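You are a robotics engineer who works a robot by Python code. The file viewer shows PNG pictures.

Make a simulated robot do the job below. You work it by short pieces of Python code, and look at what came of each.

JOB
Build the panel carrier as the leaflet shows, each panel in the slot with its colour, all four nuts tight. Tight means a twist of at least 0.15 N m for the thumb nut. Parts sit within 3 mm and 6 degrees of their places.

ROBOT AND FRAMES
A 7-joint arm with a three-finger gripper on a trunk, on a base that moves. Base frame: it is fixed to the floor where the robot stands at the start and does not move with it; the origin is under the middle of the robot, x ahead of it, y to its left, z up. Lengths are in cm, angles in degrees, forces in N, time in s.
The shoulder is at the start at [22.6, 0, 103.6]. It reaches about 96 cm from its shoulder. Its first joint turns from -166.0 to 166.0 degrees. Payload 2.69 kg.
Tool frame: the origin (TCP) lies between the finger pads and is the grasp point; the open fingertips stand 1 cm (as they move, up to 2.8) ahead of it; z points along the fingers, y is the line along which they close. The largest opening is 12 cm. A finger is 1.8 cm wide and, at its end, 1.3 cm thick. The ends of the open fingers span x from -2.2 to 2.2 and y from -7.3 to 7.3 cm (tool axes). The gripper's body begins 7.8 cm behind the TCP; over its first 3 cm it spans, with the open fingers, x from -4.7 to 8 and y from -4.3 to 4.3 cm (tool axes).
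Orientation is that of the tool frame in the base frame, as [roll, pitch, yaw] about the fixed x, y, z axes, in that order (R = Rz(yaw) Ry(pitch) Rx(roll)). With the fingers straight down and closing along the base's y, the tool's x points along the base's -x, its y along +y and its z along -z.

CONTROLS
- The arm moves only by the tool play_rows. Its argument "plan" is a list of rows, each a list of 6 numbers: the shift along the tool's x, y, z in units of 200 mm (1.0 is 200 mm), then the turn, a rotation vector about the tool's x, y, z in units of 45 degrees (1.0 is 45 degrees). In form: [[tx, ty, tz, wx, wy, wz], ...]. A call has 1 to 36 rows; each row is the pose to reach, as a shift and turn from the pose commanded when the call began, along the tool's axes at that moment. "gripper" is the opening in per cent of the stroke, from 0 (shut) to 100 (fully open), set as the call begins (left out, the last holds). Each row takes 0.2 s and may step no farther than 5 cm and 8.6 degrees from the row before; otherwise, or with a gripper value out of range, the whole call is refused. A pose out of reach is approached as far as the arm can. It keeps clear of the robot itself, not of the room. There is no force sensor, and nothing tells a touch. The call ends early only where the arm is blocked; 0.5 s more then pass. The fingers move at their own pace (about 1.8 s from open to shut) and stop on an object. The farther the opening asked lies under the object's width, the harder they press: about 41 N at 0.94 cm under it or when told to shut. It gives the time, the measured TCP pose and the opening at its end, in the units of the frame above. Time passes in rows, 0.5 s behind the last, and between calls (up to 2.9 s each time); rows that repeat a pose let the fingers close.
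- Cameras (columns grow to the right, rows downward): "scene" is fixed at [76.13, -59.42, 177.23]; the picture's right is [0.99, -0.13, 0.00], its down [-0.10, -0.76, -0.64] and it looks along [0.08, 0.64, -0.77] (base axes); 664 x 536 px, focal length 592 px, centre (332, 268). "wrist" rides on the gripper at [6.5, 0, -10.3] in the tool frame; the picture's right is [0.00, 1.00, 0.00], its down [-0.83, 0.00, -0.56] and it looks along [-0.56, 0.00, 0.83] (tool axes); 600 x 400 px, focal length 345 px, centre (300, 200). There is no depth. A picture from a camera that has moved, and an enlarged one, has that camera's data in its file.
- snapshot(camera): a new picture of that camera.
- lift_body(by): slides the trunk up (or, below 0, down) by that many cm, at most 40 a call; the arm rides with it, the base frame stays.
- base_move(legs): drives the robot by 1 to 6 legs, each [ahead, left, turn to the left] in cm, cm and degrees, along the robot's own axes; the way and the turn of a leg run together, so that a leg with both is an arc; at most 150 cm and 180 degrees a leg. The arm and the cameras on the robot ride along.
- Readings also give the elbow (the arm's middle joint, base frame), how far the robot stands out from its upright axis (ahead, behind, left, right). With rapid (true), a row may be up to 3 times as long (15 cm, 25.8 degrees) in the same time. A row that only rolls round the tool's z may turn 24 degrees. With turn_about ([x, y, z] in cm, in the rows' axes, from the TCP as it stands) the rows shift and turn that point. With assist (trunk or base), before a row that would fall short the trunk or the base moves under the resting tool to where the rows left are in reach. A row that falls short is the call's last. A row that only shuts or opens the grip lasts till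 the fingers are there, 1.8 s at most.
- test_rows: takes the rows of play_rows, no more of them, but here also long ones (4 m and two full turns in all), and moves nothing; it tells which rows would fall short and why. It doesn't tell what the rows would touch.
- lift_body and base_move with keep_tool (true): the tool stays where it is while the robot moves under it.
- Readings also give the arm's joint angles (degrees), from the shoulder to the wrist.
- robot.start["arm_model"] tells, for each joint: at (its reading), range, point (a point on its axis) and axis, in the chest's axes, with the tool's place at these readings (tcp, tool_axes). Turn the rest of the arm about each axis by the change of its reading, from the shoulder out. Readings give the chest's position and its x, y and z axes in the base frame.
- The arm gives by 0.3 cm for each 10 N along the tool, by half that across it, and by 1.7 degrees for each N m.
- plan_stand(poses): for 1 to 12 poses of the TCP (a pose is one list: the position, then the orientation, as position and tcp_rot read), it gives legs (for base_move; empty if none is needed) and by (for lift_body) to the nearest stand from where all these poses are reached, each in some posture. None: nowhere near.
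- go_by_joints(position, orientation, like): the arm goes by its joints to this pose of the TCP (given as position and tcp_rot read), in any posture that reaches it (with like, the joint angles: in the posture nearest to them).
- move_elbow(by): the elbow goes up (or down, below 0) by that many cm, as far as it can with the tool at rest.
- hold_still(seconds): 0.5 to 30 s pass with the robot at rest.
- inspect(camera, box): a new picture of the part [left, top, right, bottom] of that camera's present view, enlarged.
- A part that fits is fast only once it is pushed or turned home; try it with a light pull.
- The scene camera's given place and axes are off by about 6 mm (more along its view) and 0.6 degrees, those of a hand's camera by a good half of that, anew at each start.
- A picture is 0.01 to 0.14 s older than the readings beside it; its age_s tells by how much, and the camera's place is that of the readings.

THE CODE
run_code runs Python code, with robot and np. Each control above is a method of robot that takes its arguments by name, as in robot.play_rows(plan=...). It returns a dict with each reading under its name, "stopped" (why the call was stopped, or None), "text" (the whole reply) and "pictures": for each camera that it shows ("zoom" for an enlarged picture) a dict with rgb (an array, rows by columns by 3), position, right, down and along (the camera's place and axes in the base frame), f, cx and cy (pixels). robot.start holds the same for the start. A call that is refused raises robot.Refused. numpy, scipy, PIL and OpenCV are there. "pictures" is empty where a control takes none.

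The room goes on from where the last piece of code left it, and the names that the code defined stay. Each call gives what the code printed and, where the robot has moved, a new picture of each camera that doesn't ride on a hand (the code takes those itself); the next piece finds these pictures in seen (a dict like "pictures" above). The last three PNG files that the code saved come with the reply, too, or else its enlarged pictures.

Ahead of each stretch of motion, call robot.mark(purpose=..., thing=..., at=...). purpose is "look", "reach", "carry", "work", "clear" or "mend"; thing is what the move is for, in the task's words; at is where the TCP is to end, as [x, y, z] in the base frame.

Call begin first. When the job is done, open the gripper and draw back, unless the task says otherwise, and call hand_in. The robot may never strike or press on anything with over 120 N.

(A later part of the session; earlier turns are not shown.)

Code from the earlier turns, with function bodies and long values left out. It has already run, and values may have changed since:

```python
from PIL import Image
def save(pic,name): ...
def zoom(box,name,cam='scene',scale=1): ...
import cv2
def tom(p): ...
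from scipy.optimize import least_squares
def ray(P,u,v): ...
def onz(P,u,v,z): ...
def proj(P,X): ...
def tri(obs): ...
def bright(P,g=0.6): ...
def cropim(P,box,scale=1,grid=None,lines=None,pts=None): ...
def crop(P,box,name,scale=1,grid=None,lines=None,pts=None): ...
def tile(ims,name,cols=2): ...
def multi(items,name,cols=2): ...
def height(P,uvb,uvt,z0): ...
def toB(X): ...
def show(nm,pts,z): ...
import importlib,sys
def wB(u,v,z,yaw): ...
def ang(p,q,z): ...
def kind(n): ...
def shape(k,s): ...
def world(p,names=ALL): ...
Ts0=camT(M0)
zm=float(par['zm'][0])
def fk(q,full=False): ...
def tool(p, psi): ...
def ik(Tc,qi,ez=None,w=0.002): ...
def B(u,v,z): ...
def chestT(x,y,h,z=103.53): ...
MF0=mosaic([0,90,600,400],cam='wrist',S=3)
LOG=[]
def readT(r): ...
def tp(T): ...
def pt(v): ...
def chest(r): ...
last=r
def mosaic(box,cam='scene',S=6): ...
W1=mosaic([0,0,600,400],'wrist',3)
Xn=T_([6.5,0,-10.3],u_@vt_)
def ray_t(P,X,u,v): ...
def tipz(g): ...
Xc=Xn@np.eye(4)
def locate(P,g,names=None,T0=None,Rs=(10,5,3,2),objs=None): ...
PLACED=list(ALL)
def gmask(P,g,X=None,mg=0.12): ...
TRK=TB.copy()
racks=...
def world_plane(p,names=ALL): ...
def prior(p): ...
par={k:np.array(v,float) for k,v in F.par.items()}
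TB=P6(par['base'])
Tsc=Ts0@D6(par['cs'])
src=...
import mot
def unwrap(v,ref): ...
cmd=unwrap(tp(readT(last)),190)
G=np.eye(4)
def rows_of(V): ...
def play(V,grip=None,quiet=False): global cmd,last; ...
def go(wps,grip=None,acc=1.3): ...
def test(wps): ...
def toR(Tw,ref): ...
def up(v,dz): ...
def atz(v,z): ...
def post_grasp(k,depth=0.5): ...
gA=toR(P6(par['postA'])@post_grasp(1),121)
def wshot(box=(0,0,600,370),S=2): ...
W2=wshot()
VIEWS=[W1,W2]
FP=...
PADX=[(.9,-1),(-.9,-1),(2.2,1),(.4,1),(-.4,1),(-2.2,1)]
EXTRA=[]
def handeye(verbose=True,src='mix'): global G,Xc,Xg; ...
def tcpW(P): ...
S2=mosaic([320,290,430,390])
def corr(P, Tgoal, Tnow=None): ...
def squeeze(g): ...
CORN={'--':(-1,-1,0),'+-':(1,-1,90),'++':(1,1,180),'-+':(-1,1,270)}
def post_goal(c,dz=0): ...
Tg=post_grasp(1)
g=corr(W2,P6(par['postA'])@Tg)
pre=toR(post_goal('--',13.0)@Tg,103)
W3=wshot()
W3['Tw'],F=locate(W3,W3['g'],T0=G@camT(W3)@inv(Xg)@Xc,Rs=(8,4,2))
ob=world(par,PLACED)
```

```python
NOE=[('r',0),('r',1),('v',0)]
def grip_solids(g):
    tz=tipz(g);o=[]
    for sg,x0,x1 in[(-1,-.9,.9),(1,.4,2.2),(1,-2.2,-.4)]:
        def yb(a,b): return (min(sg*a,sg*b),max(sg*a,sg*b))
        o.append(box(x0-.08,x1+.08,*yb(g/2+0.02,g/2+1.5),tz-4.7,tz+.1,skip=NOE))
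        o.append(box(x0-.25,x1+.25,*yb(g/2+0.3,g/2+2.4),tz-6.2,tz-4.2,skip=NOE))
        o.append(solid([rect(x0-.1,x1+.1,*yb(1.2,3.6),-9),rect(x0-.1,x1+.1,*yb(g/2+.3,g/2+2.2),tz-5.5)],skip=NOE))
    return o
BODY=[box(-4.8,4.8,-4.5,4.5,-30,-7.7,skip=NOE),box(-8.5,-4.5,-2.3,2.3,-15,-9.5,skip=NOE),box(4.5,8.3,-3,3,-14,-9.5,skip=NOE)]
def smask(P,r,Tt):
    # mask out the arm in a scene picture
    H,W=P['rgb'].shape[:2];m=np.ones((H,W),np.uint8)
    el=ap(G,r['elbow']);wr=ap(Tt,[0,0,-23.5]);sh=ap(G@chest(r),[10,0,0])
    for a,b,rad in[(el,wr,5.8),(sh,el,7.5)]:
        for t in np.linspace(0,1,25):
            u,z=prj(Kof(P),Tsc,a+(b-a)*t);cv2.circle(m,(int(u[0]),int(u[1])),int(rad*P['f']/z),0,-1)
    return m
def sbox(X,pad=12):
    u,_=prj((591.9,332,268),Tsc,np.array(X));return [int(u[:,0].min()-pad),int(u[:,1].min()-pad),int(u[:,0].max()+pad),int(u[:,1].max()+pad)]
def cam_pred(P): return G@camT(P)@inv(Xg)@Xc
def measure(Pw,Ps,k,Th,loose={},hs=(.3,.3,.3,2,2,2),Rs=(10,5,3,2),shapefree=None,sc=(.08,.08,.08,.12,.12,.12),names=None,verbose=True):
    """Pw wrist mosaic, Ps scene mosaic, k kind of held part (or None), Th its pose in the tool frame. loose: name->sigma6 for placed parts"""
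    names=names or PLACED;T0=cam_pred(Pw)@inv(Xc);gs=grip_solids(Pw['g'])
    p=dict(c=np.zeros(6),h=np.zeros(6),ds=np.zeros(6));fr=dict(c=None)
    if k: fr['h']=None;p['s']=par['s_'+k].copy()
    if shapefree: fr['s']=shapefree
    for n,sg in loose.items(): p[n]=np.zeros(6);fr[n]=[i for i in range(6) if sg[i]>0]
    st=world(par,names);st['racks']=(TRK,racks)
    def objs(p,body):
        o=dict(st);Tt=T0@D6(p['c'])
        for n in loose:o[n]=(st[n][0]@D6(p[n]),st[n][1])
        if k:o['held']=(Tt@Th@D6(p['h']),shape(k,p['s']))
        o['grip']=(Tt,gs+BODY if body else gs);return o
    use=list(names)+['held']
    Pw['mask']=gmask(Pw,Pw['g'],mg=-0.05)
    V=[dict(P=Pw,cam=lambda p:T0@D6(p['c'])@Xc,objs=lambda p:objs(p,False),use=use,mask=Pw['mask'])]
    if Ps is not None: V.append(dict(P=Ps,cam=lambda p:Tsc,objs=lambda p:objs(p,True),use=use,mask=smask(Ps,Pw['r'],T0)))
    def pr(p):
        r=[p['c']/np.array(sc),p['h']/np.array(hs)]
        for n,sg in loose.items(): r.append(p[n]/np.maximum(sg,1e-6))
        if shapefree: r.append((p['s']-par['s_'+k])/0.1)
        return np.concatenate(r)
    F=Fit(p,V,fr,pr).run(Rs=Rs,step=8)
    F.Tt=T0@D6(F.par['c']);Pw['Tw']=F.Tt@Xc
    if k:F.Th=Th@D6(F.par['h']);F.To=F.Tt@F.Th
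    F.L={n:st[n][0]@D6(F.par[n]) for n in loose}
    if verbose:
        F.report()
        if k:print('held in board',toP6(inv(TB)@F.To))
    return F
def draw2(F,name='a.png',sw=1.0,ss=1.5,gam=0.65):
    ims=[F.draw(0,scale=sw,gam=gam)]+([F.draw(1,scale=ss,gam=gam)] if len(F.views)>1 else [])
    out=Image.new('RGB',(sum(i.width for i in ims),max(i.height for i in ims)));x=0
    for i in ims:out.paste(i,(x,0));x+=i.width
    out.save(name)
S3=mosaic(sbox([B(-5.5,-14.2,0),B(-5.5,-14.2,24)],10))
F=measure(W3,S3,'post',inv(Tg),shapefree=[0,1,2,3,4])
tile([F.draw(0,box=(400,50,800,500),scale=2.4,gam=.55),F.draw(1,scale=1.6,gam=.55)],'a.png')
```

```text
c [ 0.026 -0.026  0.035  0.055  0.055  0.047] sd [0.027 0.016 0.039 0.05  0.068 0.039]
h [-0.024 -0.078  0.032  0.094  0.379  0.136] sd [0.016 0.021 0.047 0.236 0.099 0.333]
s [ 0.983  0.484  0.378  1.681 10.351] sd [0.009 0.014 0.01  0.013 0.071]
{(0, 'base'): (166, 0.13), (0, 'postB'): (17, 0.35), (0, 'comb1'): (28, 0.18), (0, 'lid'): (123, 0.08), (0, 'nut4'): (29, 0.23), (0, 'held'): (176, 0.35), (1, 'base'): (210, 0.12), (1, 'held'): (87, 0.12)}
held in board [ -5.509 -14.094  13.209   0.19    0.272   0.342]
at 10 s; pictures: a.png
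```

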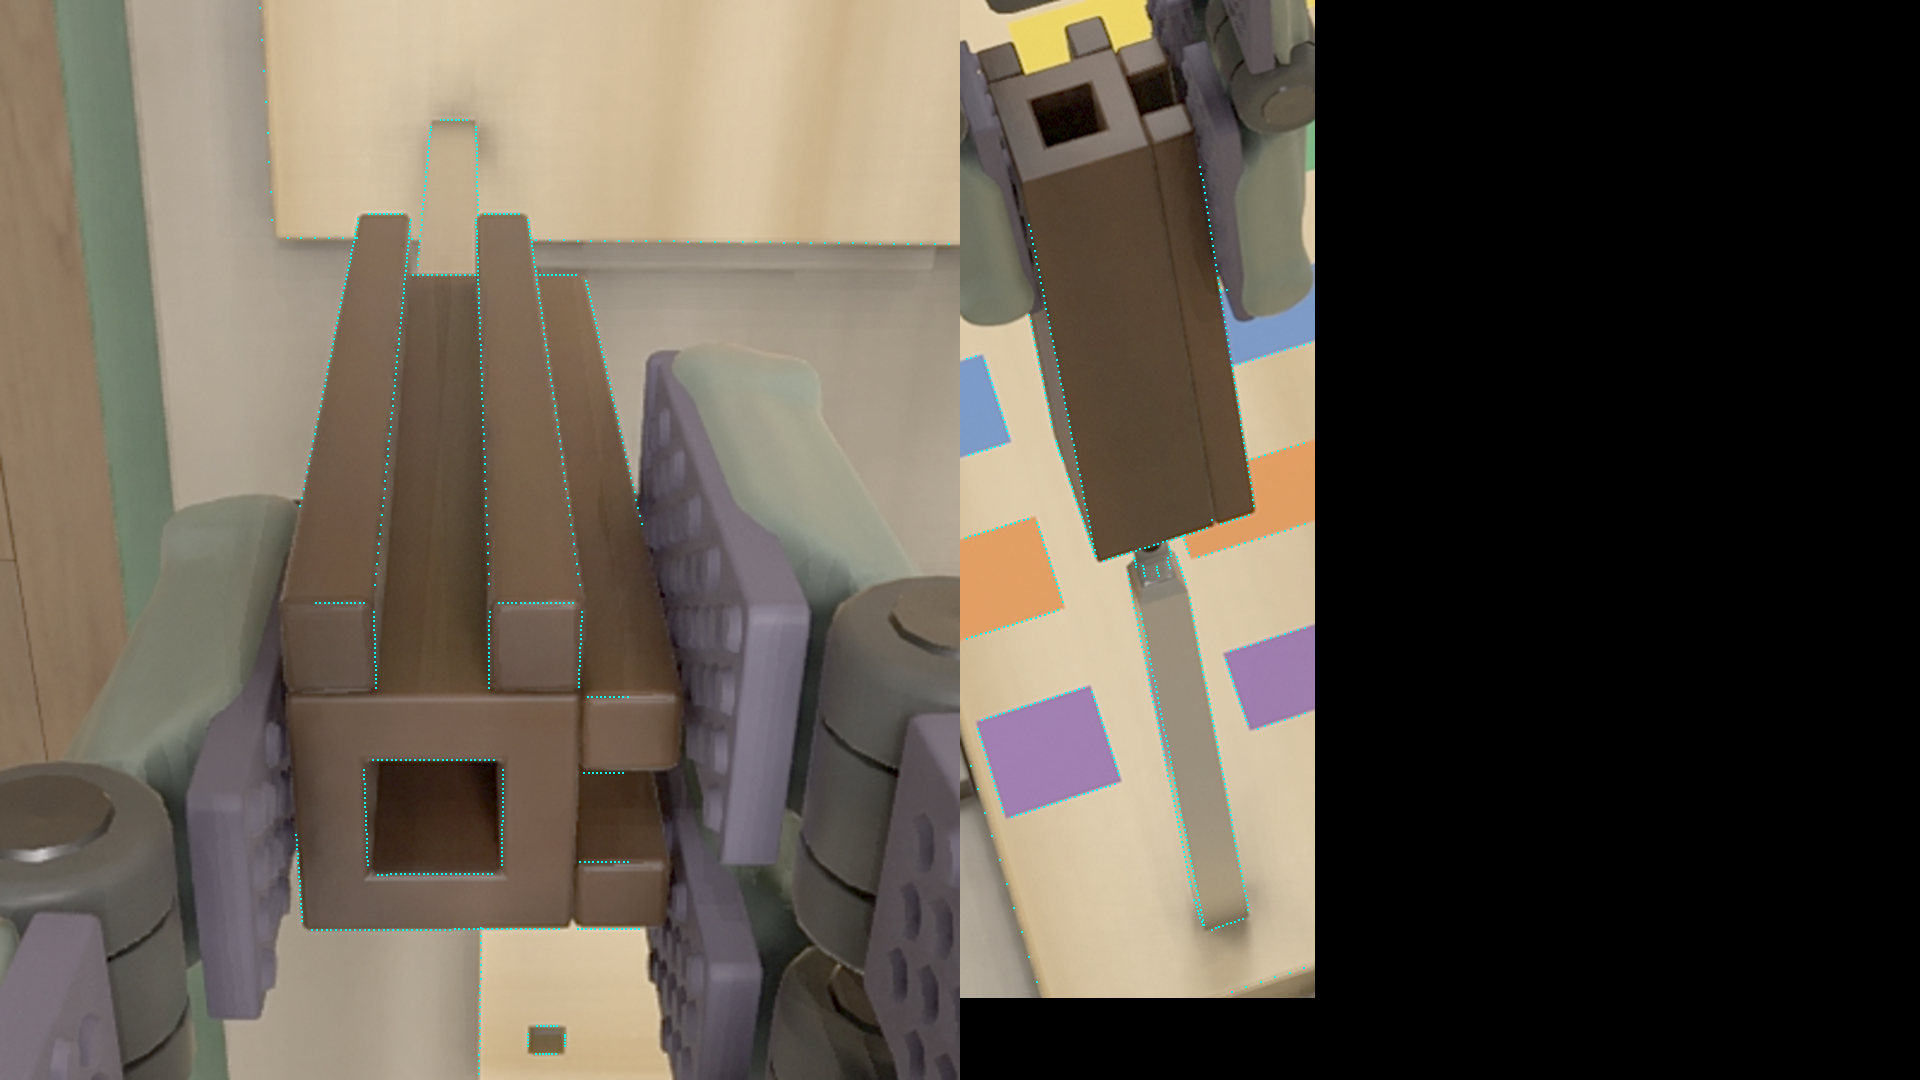

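```python
par['s_post']=np.array([0.985,0.48,0.385,1.685,10.35])
VIEWS.append(W3)
def post_goal(c,dz=0):
    a,b,y=CORN[c];return TB@P6([a*5.52,b*14.22,dz,0,0,y])
def insert_post(P,F,c):
    g=corr(P,post_goal(c)@inv(F.Th),F.Tt);print('shift',g-cmd)
    go([(up(g,12.4),1.0,0.3),(up(g,10.3),1.1,0),(up(g,1.2),3.0,0),(up(g,-0.05),0.9,0)])
insert_post(W3,F,'--');ThA=F.Th
W4=wshot((100,0,500,300));S4=mosaic(sbox([B(-5.5,-14.2,0),B(-5.5,-14.2,13)],14))
F=measure(W4,S4,'post',ThA,Rs=(6,3,2))
draw2(F,sw=1.3)
```

```text
shift [ -0.034  -0.106 -13.208  -0.126  -0.307  -0.341]
rows 9 t 12.3 cmd [ 69.468  -6.628  94.773  -0.105  -0.332 102.719] err [ 0.072 -0.022  0.277  0.118 -0.177 -0.018] gap 2.73 q [104.7, 101.3, -69.8, 128.3, -68.7, 97.8, -62.8] elb [39.87, -26.79, 111.71]
c [ 0.125 -0.032 -0.026 -0.027  0.001 -0.003] sd [0.021 0.012 0.031 0.071 0.096 0.071]
h [ 0.009 -0.061 -0.047 -0.158  0.001  0.578] sd [0.014 0.058 0.059 0.387 0.106 0.355]
{(0, 'base'): (195, 0.4), (0, 'lid'): (35, 0.98), (0, 'held'): (146, 0.36), (1, 'base'): (31, 1.21), (1, 'held'): (41, 0.23)}
held in board [ -5.478 -14.341  -0.092   0.     -0.117   0.34 ]
at 12 s; pictures: scene, a.png
```

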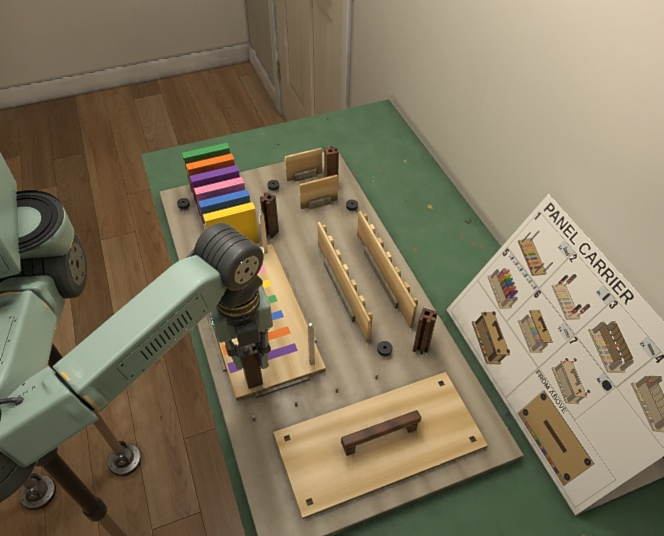

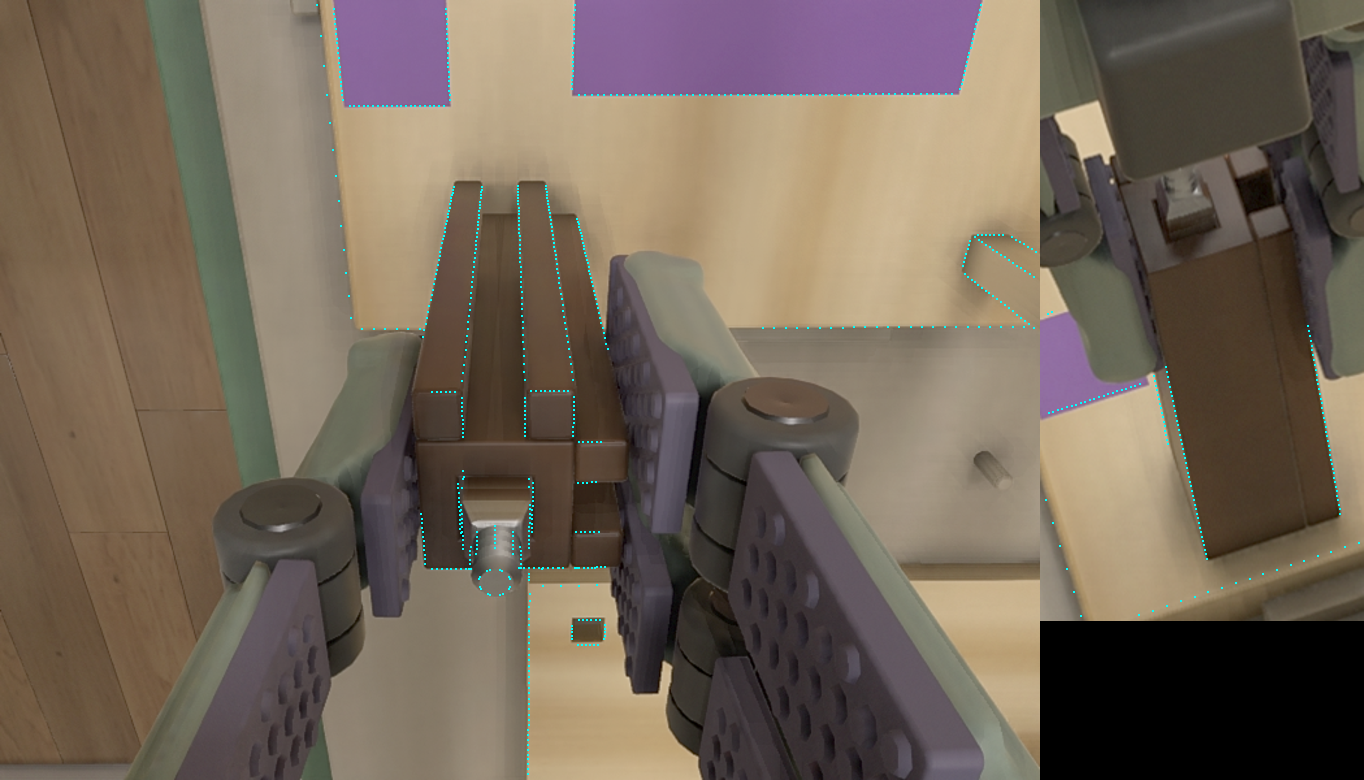

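```python
S4=mosaic([215,240,335,405])
LB=(.15,.15,0,0,0,.4)
F=measure(W4,S4,'post',ThA,Rs=(6,3,2),loose=dict(base=LB))
draw2(F,sw=1.3,ss=1)
print(toP6(inv(F.L['base'])@F.To))
```

```text
c [ 0.066 -0.007 -0.05  -0.023  0.003 -0.017] sd [0.021 0.01  0.028 0.057 0.089 0.058]
h [-0.009 -0.032 -0.03  -0.081  0.067  0.049] sd [0.013 0.056 0.059 0.376 0.1   0.328]
base [ 0.01  -0.066  0.     0.     0.     0.115] sd [0.008 0.009 0.039]
{(0, 'base'): (197, 0.13), (0, 'lid'): (36, 0.23), (0, 'held'): (146, 0.43), (1, 'base'): (322, 0.14), (1, 'comb1'): (27, 0.18), (1, 'held'): (40, 0.12)}
held in board [ -5.471 -14.37   -0.051   0.08   -0.047  -0.174]
[ -5.51  -14.293  -0.051   0.08   -0.047  -0.289]
at 12 s; pictures: a.png
```

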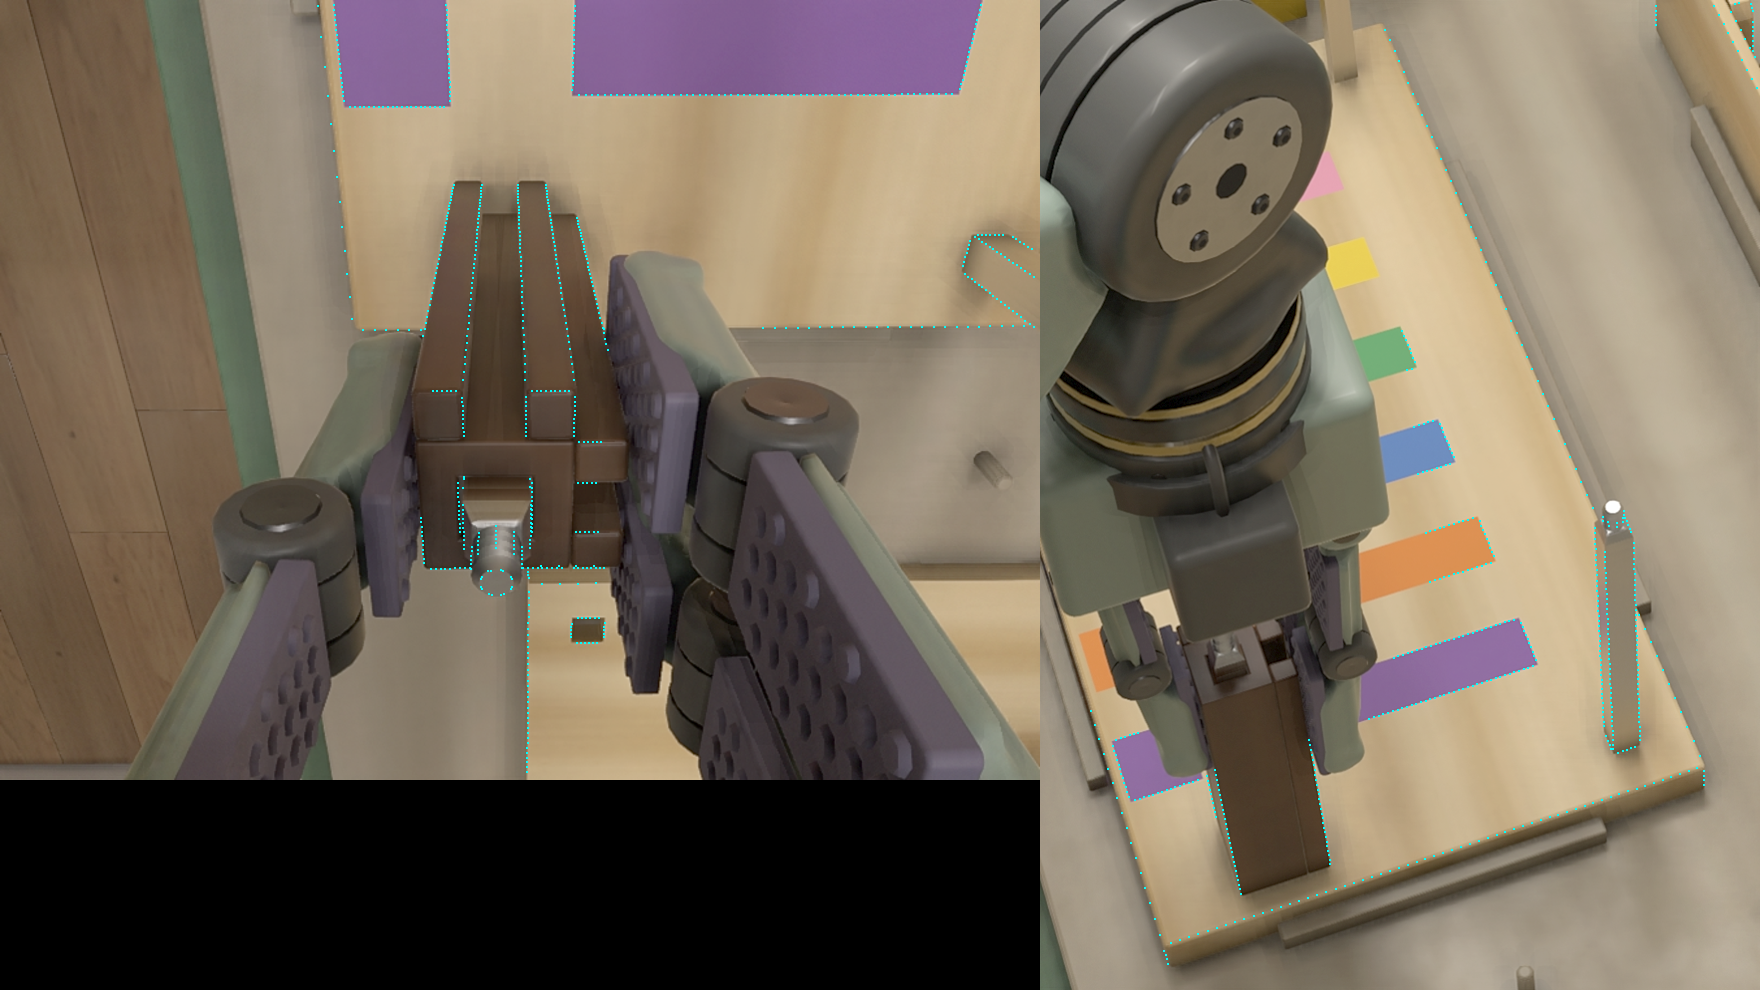

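```python
ASM={}
def setbase(T):
    global TB
    TB=T;par['base']=toP6(T)
    for n,R in ASM.items(): par[n]=toP6(TB@R)
def assemble(n,v):
    ASM[n]=P6(v);par[n]=toP6(TB@ASM[n])
    if n not in PLACED:PLACED.append(n)
def measure(Pw,Ps,k,Th,loose=None,hs=(.3,.3,.3,2,2,2),Rs=(10,5,3,2),shapefree=None,sc=(.08,.08,.08,.12,.12,.12),names=None,verbose=True):
    loose=dict(base=LB,**(loose or {})) if 'base' not in (loose or {}) else loose
    names=names or PLACED;T0=cam_pred(Pw)@inv(Xc);gs=grip_solids(Pw['g'])
    p=dict(c=np.zeros(6),h=np.zeros(6));fr=dict(c=None)
    if k: fr['h']=None;p['s']=par['s_'+k].copy()
    if shapefree: fr['s']=shapefree
    for n,sg in loose.items(): p[n]=np.zeros(6);fr[n]=[i for i in range(6) if sg[i]>0]
    st=world(par,names);st['racks']=(TRK,racks);asm=dict(ASM);TB_=TB.copy()
    def objs(p,body):
        o=dict(st);Tt=T0@D6(p['c']);Tb=TB_@D6(p['base'])
        for n in asm:
            if n in o:o[n]=(Tb@asm[n],st[n][1])
        for n in loose:o[n]=(o[n][0]@D6(p[n]),st[n][1])
        if k:o['held']=(Tt@Th@D6(p['h']),shape(k,p['s']))
        o['grip']=(Tt,gs+BODY if body else gs);return o
    use=list(names)+['held']
    Pw['mask']=gmask(Pw,Pw['g'],mg=-0.05)
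    V=[dict(P=Pw,cam=lambda p:T0@D6(p['c'])@Xc,objs=lambda p:objs(p,False),use=use,mask=Pw['mask'])]
    if Ps is not None: V.append(dict(P=Ps,cam=lambda p:Tsc,objs=lambda p:objs(p,True),use=use,mask=smask(Ps,Pw['r'],T0)))
    def pr(p):
        r=[p['c']/np.array(sc),p['h']/np.array(hs)]
        for n,sg in loose.items(): r.append(p[n]/np.maximum(sg,1e-6))
        if shapefree: r.append((p['s']-par['s_'+k])/0.1)
        return np.concatenate(r)
    F=Fit(p,V,fr,pr).run(Rs=Rs,step=8)
    F.Tt=T0@D6(F.par['c']);Pw['Tw']=F.Tt@Xc
    o=objs(F.par,False);F.L={n:o[n][0] for n in loose}
    if k:F.Th=Th@D6(F.par['h']);F.To=F.Tt@F.Th
    if verbose:
        F.report();Bi=inv(F.L['base'])
        for n in loose:
            if n!='base':print(n,'in board',toP6(Bi@F.L[n]))
        if k:print('held in board',toP6(Bi@F.To))
        print('tcp - cmd',unwrap(tp(inv(G)@F.Tt),Pw['cmd'][5])-Pw['cmd'])
    return F
def accept(F):
    setbase(F.L['base'])
    for n,T in F.L.items():
        if n=='base':continue
        par[n]=toP6(T)
        if n in ASM:ASM[n]=inv(TB)@T
setbase(F.L['base']);assemble('postA',[-5.51,-14.26,0,0,0,-0.3]);VIEWS.append(W4);handeye()
Tg=post_grasp(3,0.0)
g=toR(P6(par['postB'])@Tg,151)
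robot.mark(purpose='clear',thing='first corner post',at=list(atz(cmd,102)[:3]))
squeeze(4.2)
robot.mark(purpose='reach',thing='second corner post',at=list(g[:3]))
go([(atz(cmd,102.5),4,2.5),(atz(g,101.5),4.4,3.5),(g,2.2,0)])
W5=wshot();F=measure(W5,None,None,None,loose=dict(postB=(.1,.1,0,0,0,1)))
print('goal-now',corr(W5,F.L['postB']@Tg)-cmd)
draw2(F,sw=1.2)
```

```text
X [-0.093  0.211  0.006 -0.035  0.49  -0.287] G [ 0.451  0.087  0.054  0.001  0.001 -0.095] tip 2.771179030010106
sd [0.031 0.04  0.067 0.058 0.089 0.119 0.052 0.035 0.076 0.054 0.052 0.135 0.114]
[[ 0.054  0.032 -0.014 -0.025  0.016  0.011]
 [-0.086  0.034  0.027  0.024 -0.08  -0.022]
 [ 0.024  0.012 -0.025 -0.022  0.027 -0.007]
 [ 0.014 -0.016  0.012 -0.003  0.037 -0.006]]
rows 1 t 13.0 cmd [ 69.468  -6.628  94.773  -0.105  -0.332 102.719] err [ 0.012  0.008  0.237 -0.175 -0.243 -0.017] gap 4.21 q [104.7, 101.5, -70.0, 128.6, -69.0, 97.8, -62.5] elb [40.34, -26.94, 111.96]
rows 16 t 16.6 cmd [ 99.997  -2.715  94.204  -0.001  -0.001 151.247] err [-0.277 -0.045 -0.034 -0.039  0.137  0.053] gap 4.21 q [56.0, 100.5, -82.9, 65.0, -83.3, 100.9, -128.1] elb [65.85, -13.54, 110.49]
c [ 0.127 -0.091  0.008 -0.018  0.009 -0.019] sd [0.014 0.019 0.024 0.08  0.079 0.078]
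base [0. 0. 0. 0. 0. 0.] sd [0.15 0.15 0.4 ]
postB [-0.008  0.02   0.     0.     0.    -0.38 ] sd [0.018 0.015 0.386]
{(0, 'postB'): (144, 0.29), (0, 'comb2'): (85, 0.52), (0, 'lid'): (54, 0.07), (0, 'nut4'): (13, 0.38)}
postB in board [  25.634  -17.116   -1.368    0.       0.    -132.381]
tcp - cmd [-0.167 -0.142  0.037 -0.063  0.089 -0.061]
goal-now [ 0.186  0.141 -0.037  0.063 -0.089 -0.319]
at 17 s; pictures: scene, a.png
```

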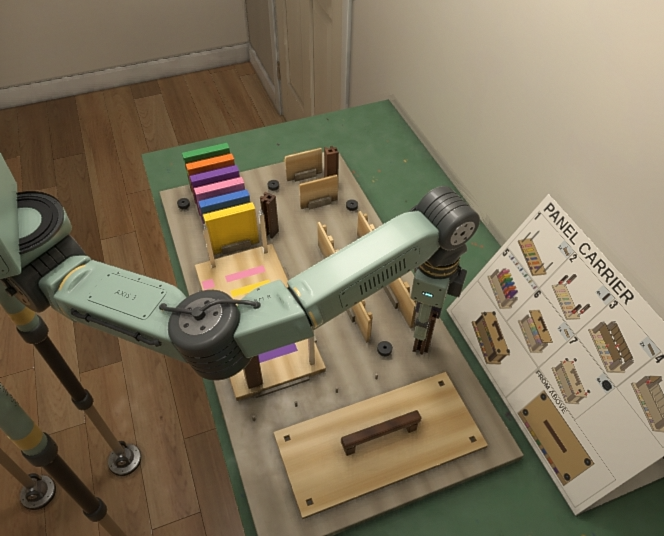

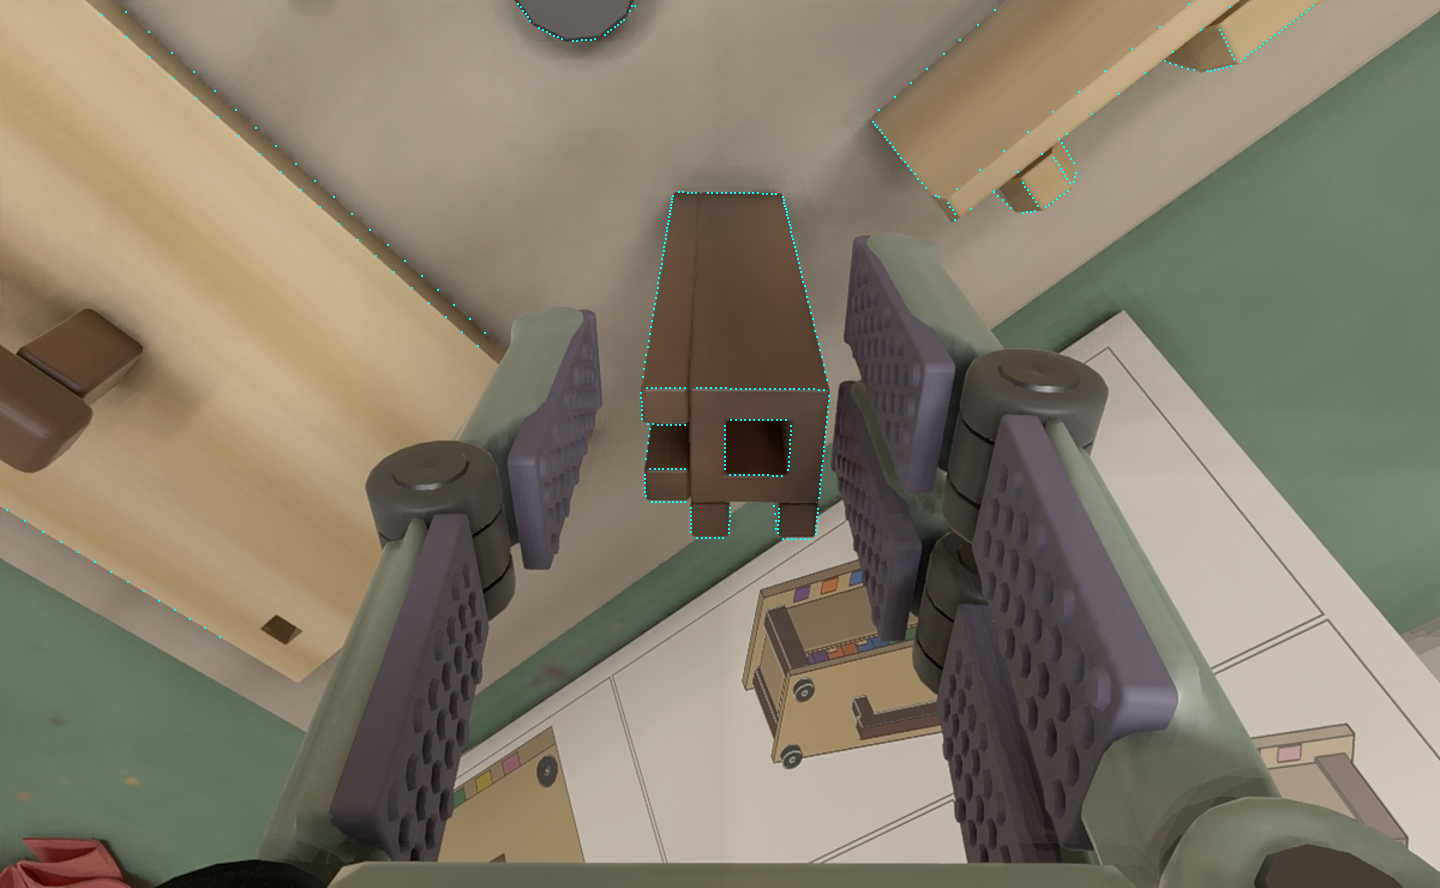

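```python
VIEWS.append(W5);accept(F)
def grasp(g,w): return play([g,g],grip=w)
grasp(corr(W5,P6(par['postB'])@Tg),1.5)
PLACED.remove('postB')
pre=toR(post_goal('+-',13.0)@Tg,13)
robot.mark(purpose='carry',thing='second corner post',at=list(up(pre,-13)[:3]))
def lerp(a,b,t): return np.array(a)*(1-t)+np.array(b)*t
go([(up(cmd,6),4,3),(atz(lerp(cmd,pre,0.55),pre[2]+0.3),4.4,5),(pre,4,0)])
W6=wshot();S6=mosaic([280,265,345,385])
F=measure(W6,S6,'post',inv(Tg),shapefree=[0,1,2,3,4])
draw2(F,sw=1.1,ss=1.2)
```

```text
rows 2 t 17.6 cmd [100.183  -2.574  94.166   0.062  -0.09  150.929] err [-0.113 -0.006 -0.066 -0.101  0.226  0.371] gap 2.7 q [55.5, 100.5, -83.0, 64.5, -83.4, 100.8, -128.2] elb [65.89, -13.08, 110.35]
rows 23 t 22.7 cmd [ 79.864  -3.86  108.571  -0.001  -0.001  13.248] err [-0.154  0.11  -0.001  0.001  0.001 -0.148] gap 2.7 q [84.1, 112.3, -64.8, 99.2, -62.4, 109.3, 24.6] elb [51.27, -21.81, 119.04]
c [-0.018  0.191 -0.061 -0.028 -0.065  0.025] sd [0.031 0.025 0.019 0.043 0.072 0.051]
h [ 0.104  0.02   0.035 -0.102 -0.959 -0.674] sd [0.026 0.022 0.049 0.187 0.171 0.407]
s [ 0.98   0.49   0.397  1.685 10.366] sd [0.012 0.013 0.015 0.016 0.063]
base [ 0.001 -0.002  0.     0.     0.     0.028] sd [0.014 0.01  0.061]
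{(0, 'base'): (498, 0.21), (0, 'lid'): (107, 0.11), (0, 'yellow'): (5, 0.4), (0, 'postA'): (15, 0.22), (0, 'held'): (118, 0.16), (1, 'base'): (209, 0.13), (1, 'comb1'): (8, 0.04), (1, 'held'): (98, 0.13)}
held in board [  5.44  -13.993  13.051   0.924   0.158  89.174]
tcp - cmd [-0.034  0.126  0.016 -0.094  0.253 -0.122]
at 23 s; pictures: scene, a.png
```

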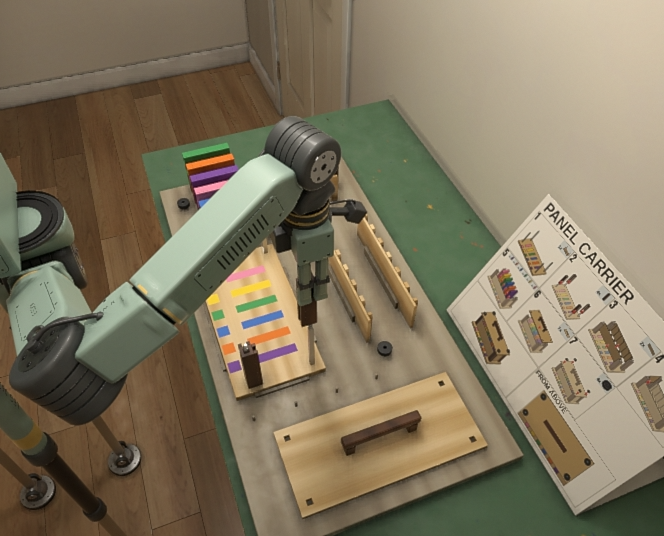

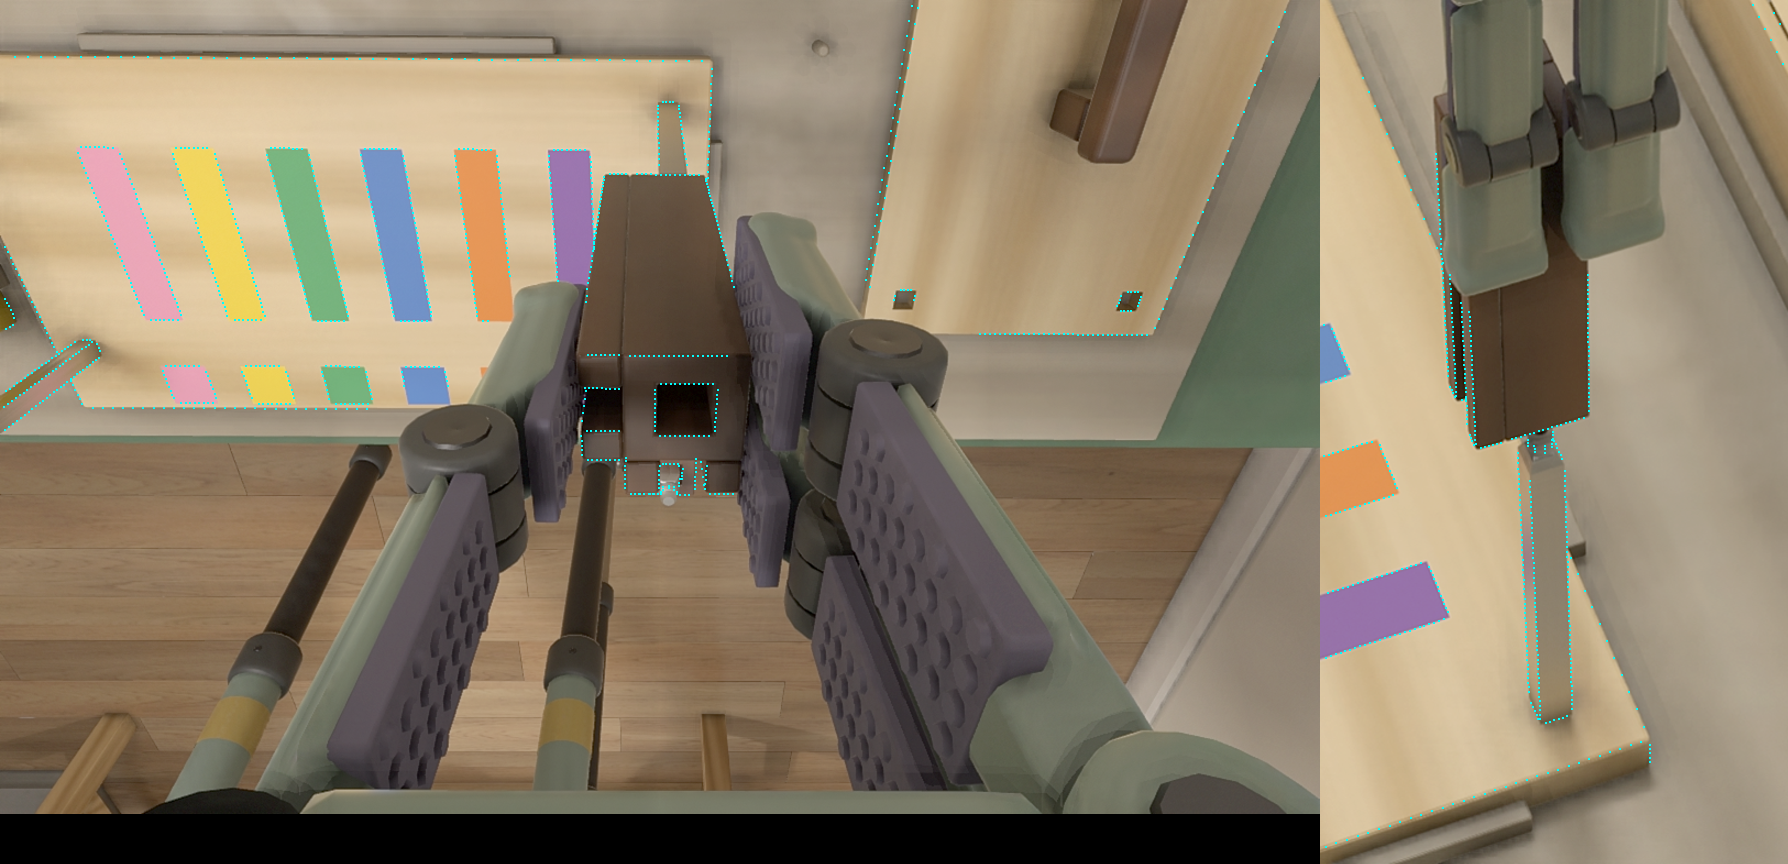

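```python
VIEWS.append(W6);accept(F);ThB=F.Th
insert_post(W6,F,'+-')
W7=wshot();S7=mosaic([270,300,345,400])
F=measure(W7,S7,'post',ThB,Rs=(6,3,2))
draw2(F,sw=1.1,ss=1.2)
```

```text
shift [  0.059  -0.048 -13.057  -0.862  -0.378   0.823]
rows 9 t 25.0 cmd [79.923 -3.908 95.465 -0.863 -0.379 14.071] err [-0.223  0.068  0.195 -0.083  0.042 -0.172] gap 2.7 q [86.8, 102.9, -75.1, 112.2, -73.0, 98.8, 27.2] elb [50.72, -24.35, 112.81]
c [ 0.005 -0.025  0.101  0.065 -0.02   0.018] sd [0.026 0.023 0.032 0.075 0.098 0.08 ]
h [-0.     0.028  0.026  0.369  0.038  0.278] sd [0.025 0.036 0.067 0.31  0.182 0.571]
base [-0.014 -0.002  0.     0.     0.     0.065] sd [0.029 0.01  0.113]
{(0, 'base'): (159, 0.52), (0, 'lid'): (41, 0.31), (0, 'postA'): (33, 0.82), (0, 'held'): (92, 0.18), (1, 'base'): (131, 0.1), (1, 'held'): (36, 0.42)}
held in board [  5.364 -13.909  -0.036   0.184   0.284  90.062]
tcp - cmd [-0.233  0.362  0.006  0.141  0.223 -0.273]
at 25 s; pictures: scene, a.png
```

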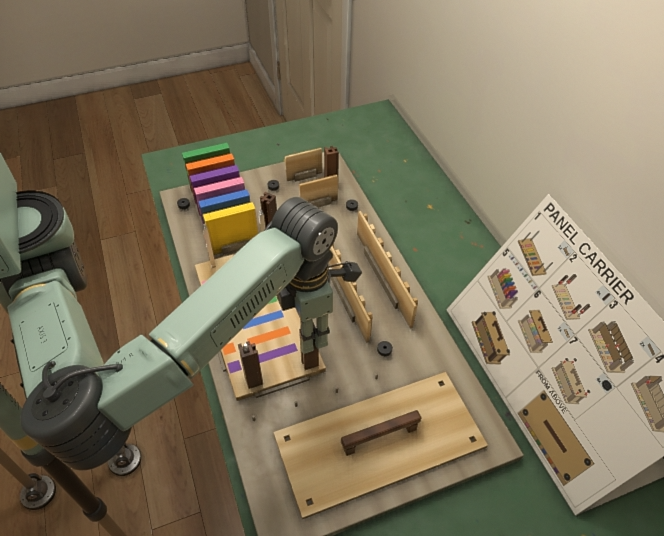

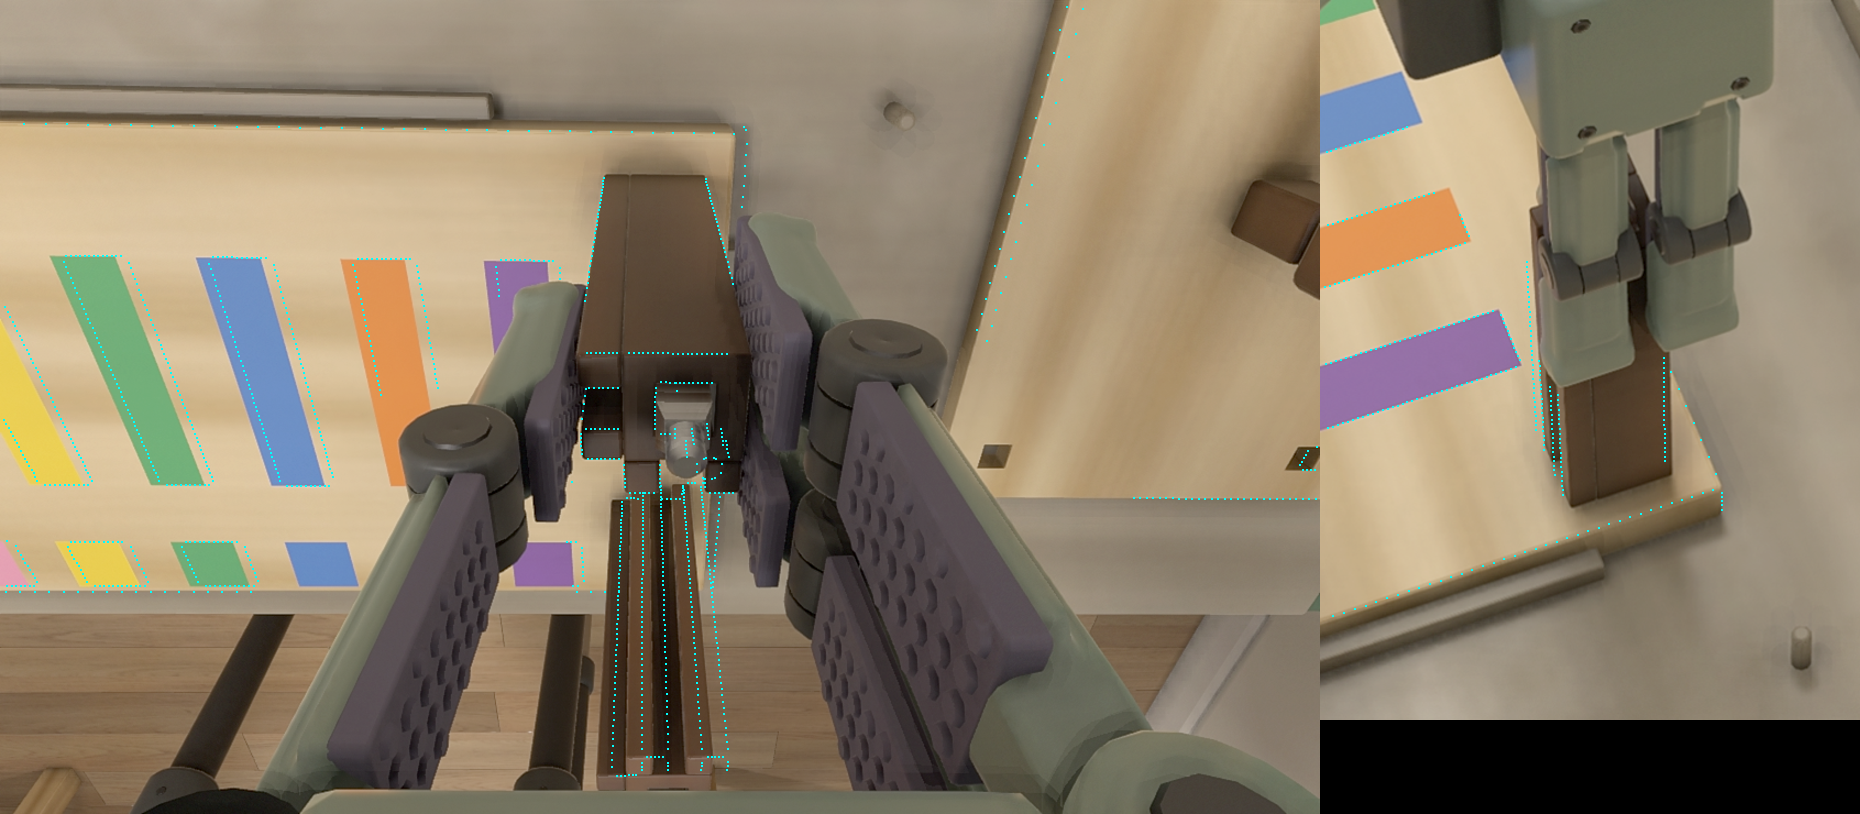

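```python
def cam_pred(P):
    a=unwrap(tp(readT(P['r'])),P['cmd'][5]);b=unwrap(tp(camT(P)@inv(Xg)),P['cmd'][5])
    return G@pt((a+b+P['cmd'])/3)@Xc
F=measure(W7,S7,'post',ThB,Rs=(20,10,5,3,2),sc=(.15,.15,.15,.15,.15,.15))
draw2(F,sw=1.1,ss=1.2)
VIEWS.append(W7)
def compare(Vs):
    for P in Vs:
        t=unwrap(tp(inv(G)@tcpW(P)),P['cmd'][5]);r=P['r']
        print('read',unwrap(tp(readT(r)),t[5])-t,'cam',unwrap(tp(camT(P)@inv(Xg)),t[5])-t)
        print('  fk',unwrap(tp(chest(r)@fk(np.array(r['joint angles']))),t[5])-t,'cmd',P['cmd']-t,r['chest position'])
handeye();compare(VIEWS)
```

```text
c [ 0.004  0.082  0.036  0.082 -0.034  0.062] sd [0.021 0.013 0.015 0.037 0.072 0.071]
h [ 0.007 -0.004  0.041  0.243  0.005  0.153] sd [0.02  0.018 0.04  0.148 0.145 0.42 ]
base [-0.     0.002  0.     0.     0.    -0.031] sd [0.026 0.009 0.089]
{(0, 'base'): (381, 0.18), (0, 'lid'): (65, 0.14), (0, 'postA'): (174, 0.33), (0, 'held'): (110, 0.27), (1, 'base'): (131, 0.07), (1, 'held'): (75, 0.26)}
held in board [  5.452 -14.234   0.04    0.127   0.085  90.102]
tcp - cmd [-0.128  0.056  0.066  0.071  0.129 -0.205]
X [-0.097  0.183 -0.04  -0.096  0.529 -0.365] G [ 0.486  0.029  0.024  0.014  0.021 -0.2  ] tip 2.805750540846525
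sd [0.021 0.037 0.059 0.034 0.059 0.081 0.031 0.023 0.069 0.033 0.031 0.091 0.111]
[[ 0.02   0.053 -0.012 -0.005  0.034  0.003]
 [-0.055  0.042  0.021  0.018 -0.067 -0.029]
 [ 0.032 -0.017 -0.024 -0.034  0.045 -0.014]
 [ 0.018 -0.041  0.012 -0.016  0.056 -0.014]
 [ 0.009 -0.007 -0.04  -0.004 -0.011  0.04 ]
 [ 0.009 -0.002 -0.042 -0.045 -0.115 -0.008]
 [ 0.024  0.066  0.085  0.06   0.055 -0.016]]
read [-0.013 -0.092 -0.03   0.012 -0.031 -0.   ] cam [ 0.075 -0.003  0.007 -0.007 -0.038  0.007]
  fk [-0.094 -0.037 -0.008 -0.098  0.032 -0.033] cmd [-0.013 -0.092 -0.03   0.012 -0.031 -0.   ] [28.18, 6.02, 103.6]
read [-0.051 -0.016  0.033  0.075  0.015 -0.026] cam [-0.077  0.067  0.009  0.058  0.024 -0.033]
  fk [ 0.063 -0.03   0.006  0.063  0.035 -0.053] cmd [-0.033  0.01  -0.09  -0.011 -0.037  0.08 ] [28.25, 5.99, 103.67]
read [-0.019 -0.078 -0.089 -0.096  0.102 -0.07 ] cam [ 0.067  0.023  0.041 -0.008 -0.056  0.042]
  fk [ 0.101  0.018  0.002  0.035 -0.003 -0.018] cmd [ 0.033 -0.121 -0.178 -0.076  0.077 -0.21 ] [28.28, 6.05, 103.58]
read [ 0.029 -0.005  0.069 -0.14  -0.026 -0.005] cam [ 0.059 -0.013 -0.044  0.024  0.032 -0.022]
  fk [ 0.004  0.     0.001 -0.038 -0.075  0.047] cmd [-0.043  0.017 -0.208 -0.258  0.152  0.013] [28.13, 5.98, 103.78]
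read [-0.131  0.015 -0.083 -0.002  0.02   0.095] cam [ 0.152 -0.01   0.002  0.005  0.004 -0.015]
  fk [-0.017 -0.07   0.044  0.028  0.002 -0.02 ] cmd [ 0.147  0.06  -0.05   0.037 -0.117  0.042] [28.15, 5.95, 103.7]
read [-0.067 -0.081 -0.023  0.105 -0.171 -0.045] cam [ 0.051  0.074 -0.06   0.035 -0.033  0.029]
  fk [-0.071 -0.23   0.068  0.009 -0.054 -0.059] cmd [ 0.087 -0.191 -0.022  0.104 -0.172  0.103] [28.08, 5.91, 103.79]
read [-0.046 -0.05   0.124 -0.146 -0.005  0.013] cam [-0.032  0.17   0.044  0.004  0.083 -0.046]
  fk [-0.046 -0.147  0.028  0.027  0.071  0.019] cmd [ 0.176 -0.117 -0.071 -0.063 -0.046  0.186] [28.07, 5.92, 103.79]
at 25 s; pictures: a.png
```

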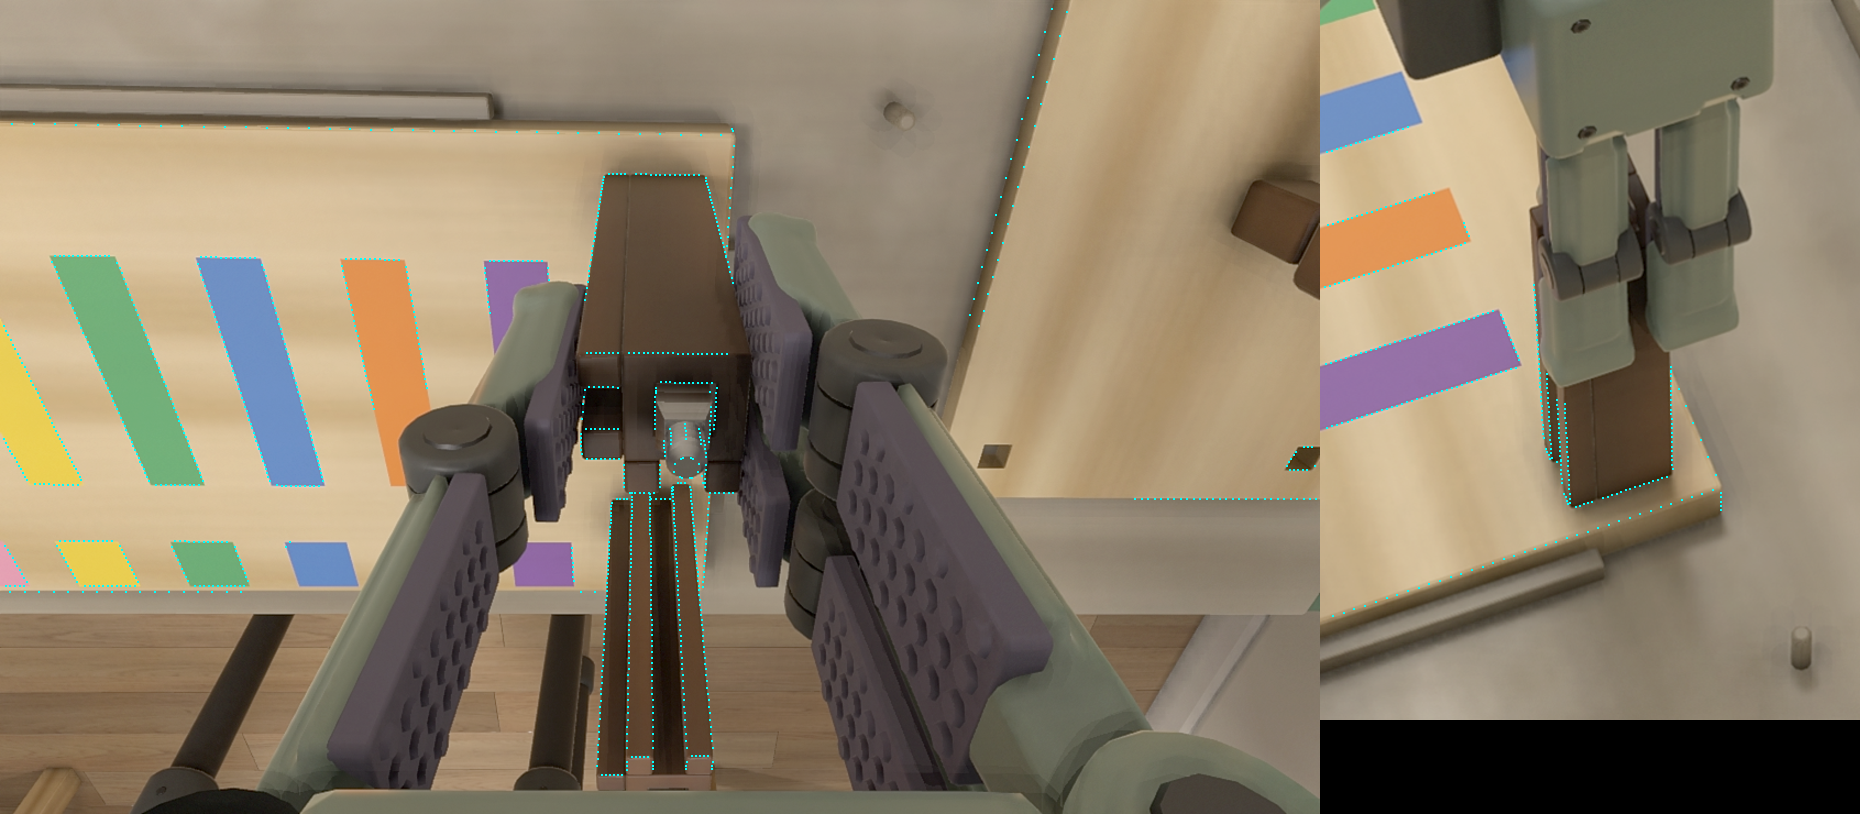

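```python
accept(F);assemble('postB',[5.46,-14.23,0,0,0,90.1])
def surf(sol,d=0.35):
    out=[]
    for s in sol:
        if s['decal']:continue
        R=s['rings'];k,n=R.shape[:2]
        quads=[(R[a,i],R[a,(i+1)%n],R[a+1,(i+1)%n],R[a+1,i]) for a in range(k-1) for i in range(n)]
        if n==4:quads+=[tuple(R[0]),tuple(R[-1])]
        for a,b,c,e in quads:
            u=np.linspace(0,1,min(int(np.linalg.norm(b-a)/d)+2,40))[:,None,None];v=np.linspace(0,1,min(int(np.linalg.norm(e-a)/d)+2,40))[None,:,None]
            out.append(((a*(1-u)+b*u)*(1-v)+(e*(1-u)+c*u)*v).reshape(-1,3))
    return np.concatenate(out)
def real_fingers(g):
    tz=tipz(g);o=[]
    for sg,x0,x1 in[(-1,-.9,.9),(1,.4,2.2),(1,-2.2,-.4)]:
        def yb(a,b): return (min(sg*a,sg*b),max(sg*a,sg*b))
        o.append(box(x0,x1,*yb(g/2,g/2+1.35),tz-4.7,tz));o.append(box(x0-.2,x1+.2,*yb(g/2+0.4,g/2+2.1),tz-6.2,tz-4.3))
        o.append(solid([rect(x0,x1,*yb(1.4,3.4),-9),rect(x0,x1,*yb(g/2+.3,g/2+1.9),tz-5.5)]))
    return o+[box(-4.7,8,-4.3,4.3,-14,-7.8)]
def tipz(g): return 2.8-1.8*(max(g-3.0,0)/9)**2
def clear(V,g,held=None,ignore=(),sub=3,show=3):
    V=np.array(V);V=np.vstack([cmd,V]) if len(V)>1 else V
    if len(V)>1:V=np.vstack([lerp(V[i],V[i+1],t) for i in range(len(V)-1) for t in np.arange(1,sub+1)/sub])
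    sets={'hand':surf(real_fingers(g),0.4)}
    if held is not None:sets['held']=ap(held[1],surf(shape(held[0],par['s_'+held[0]]),0.4))
    ob=world(par,[n for n in PLACED if n not in ignore]);ob['racks']=(TRK,racks);res={}
    pl={n:[(p,s['rings'].reshape(-1,3)) for p,s in zip(topo(o[1])[1],o[1]) if p is not None] for n,o in ob.items()}
    for i,v in enumerate(V):
        T=G@pt(v)
        for sn,X in sets.items():
            Xw=ap(T,X)
            d=Xw[:,2].min()-zm
            if d<res.get((sn,'mat'),(3,))[0]:res[sn,'mat']=(d,i//sub)
            for n,(To,sol) in ob.items():
                Xl=ap(inv(To),Xw);lo,hi=Xl.min(0),Xl.max(0)
                for p,vv in pl[n]:
                    a,b=vv.min(0)-3,vv.max(0)+3
                    if (lo>b).any() or (hi<a).any():continue
                    Y=Xl[((Xl>a)&(Xl<b)).all(1)]
                    if len(Y):
                        d=(Y@p[:,:3].T+p[:,3]).max(1).min()
                        if d<res.get((sn,n),(3,))[0]:res[sn,n]=(d,i//sub)
    print('clearance:',[(k,round(float(d),2),i) for k,(d,i) in sorted(res.items(),key=lambda x:x[1][0])[:show+3]],'rows',len(V)//sub)
    return res
Tg=post_grasp(3,0.2)
g=toR(P6(par['postC'])@Tg,52)
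wp=[(atz(cmd,102.5),4,2.5),(atz(g,102),4.4,3),(g,2.2,0)]
_=clear(route(cmd,wp),3.8)
```

```text
clearance: [(('hand', 'postB'), 0.39, 1), (('hand', 'blue'), 0.55, 16), (('hand', 'postC'), 0.56, 14), (('hand', 'base'), 1.26, 0), (('hand', 'yellow'), 1.41, 16), (('hand', 'pink'), 2.24, 16)] rows 17
at 25 s; pictures: none, as the robot has not moved
```

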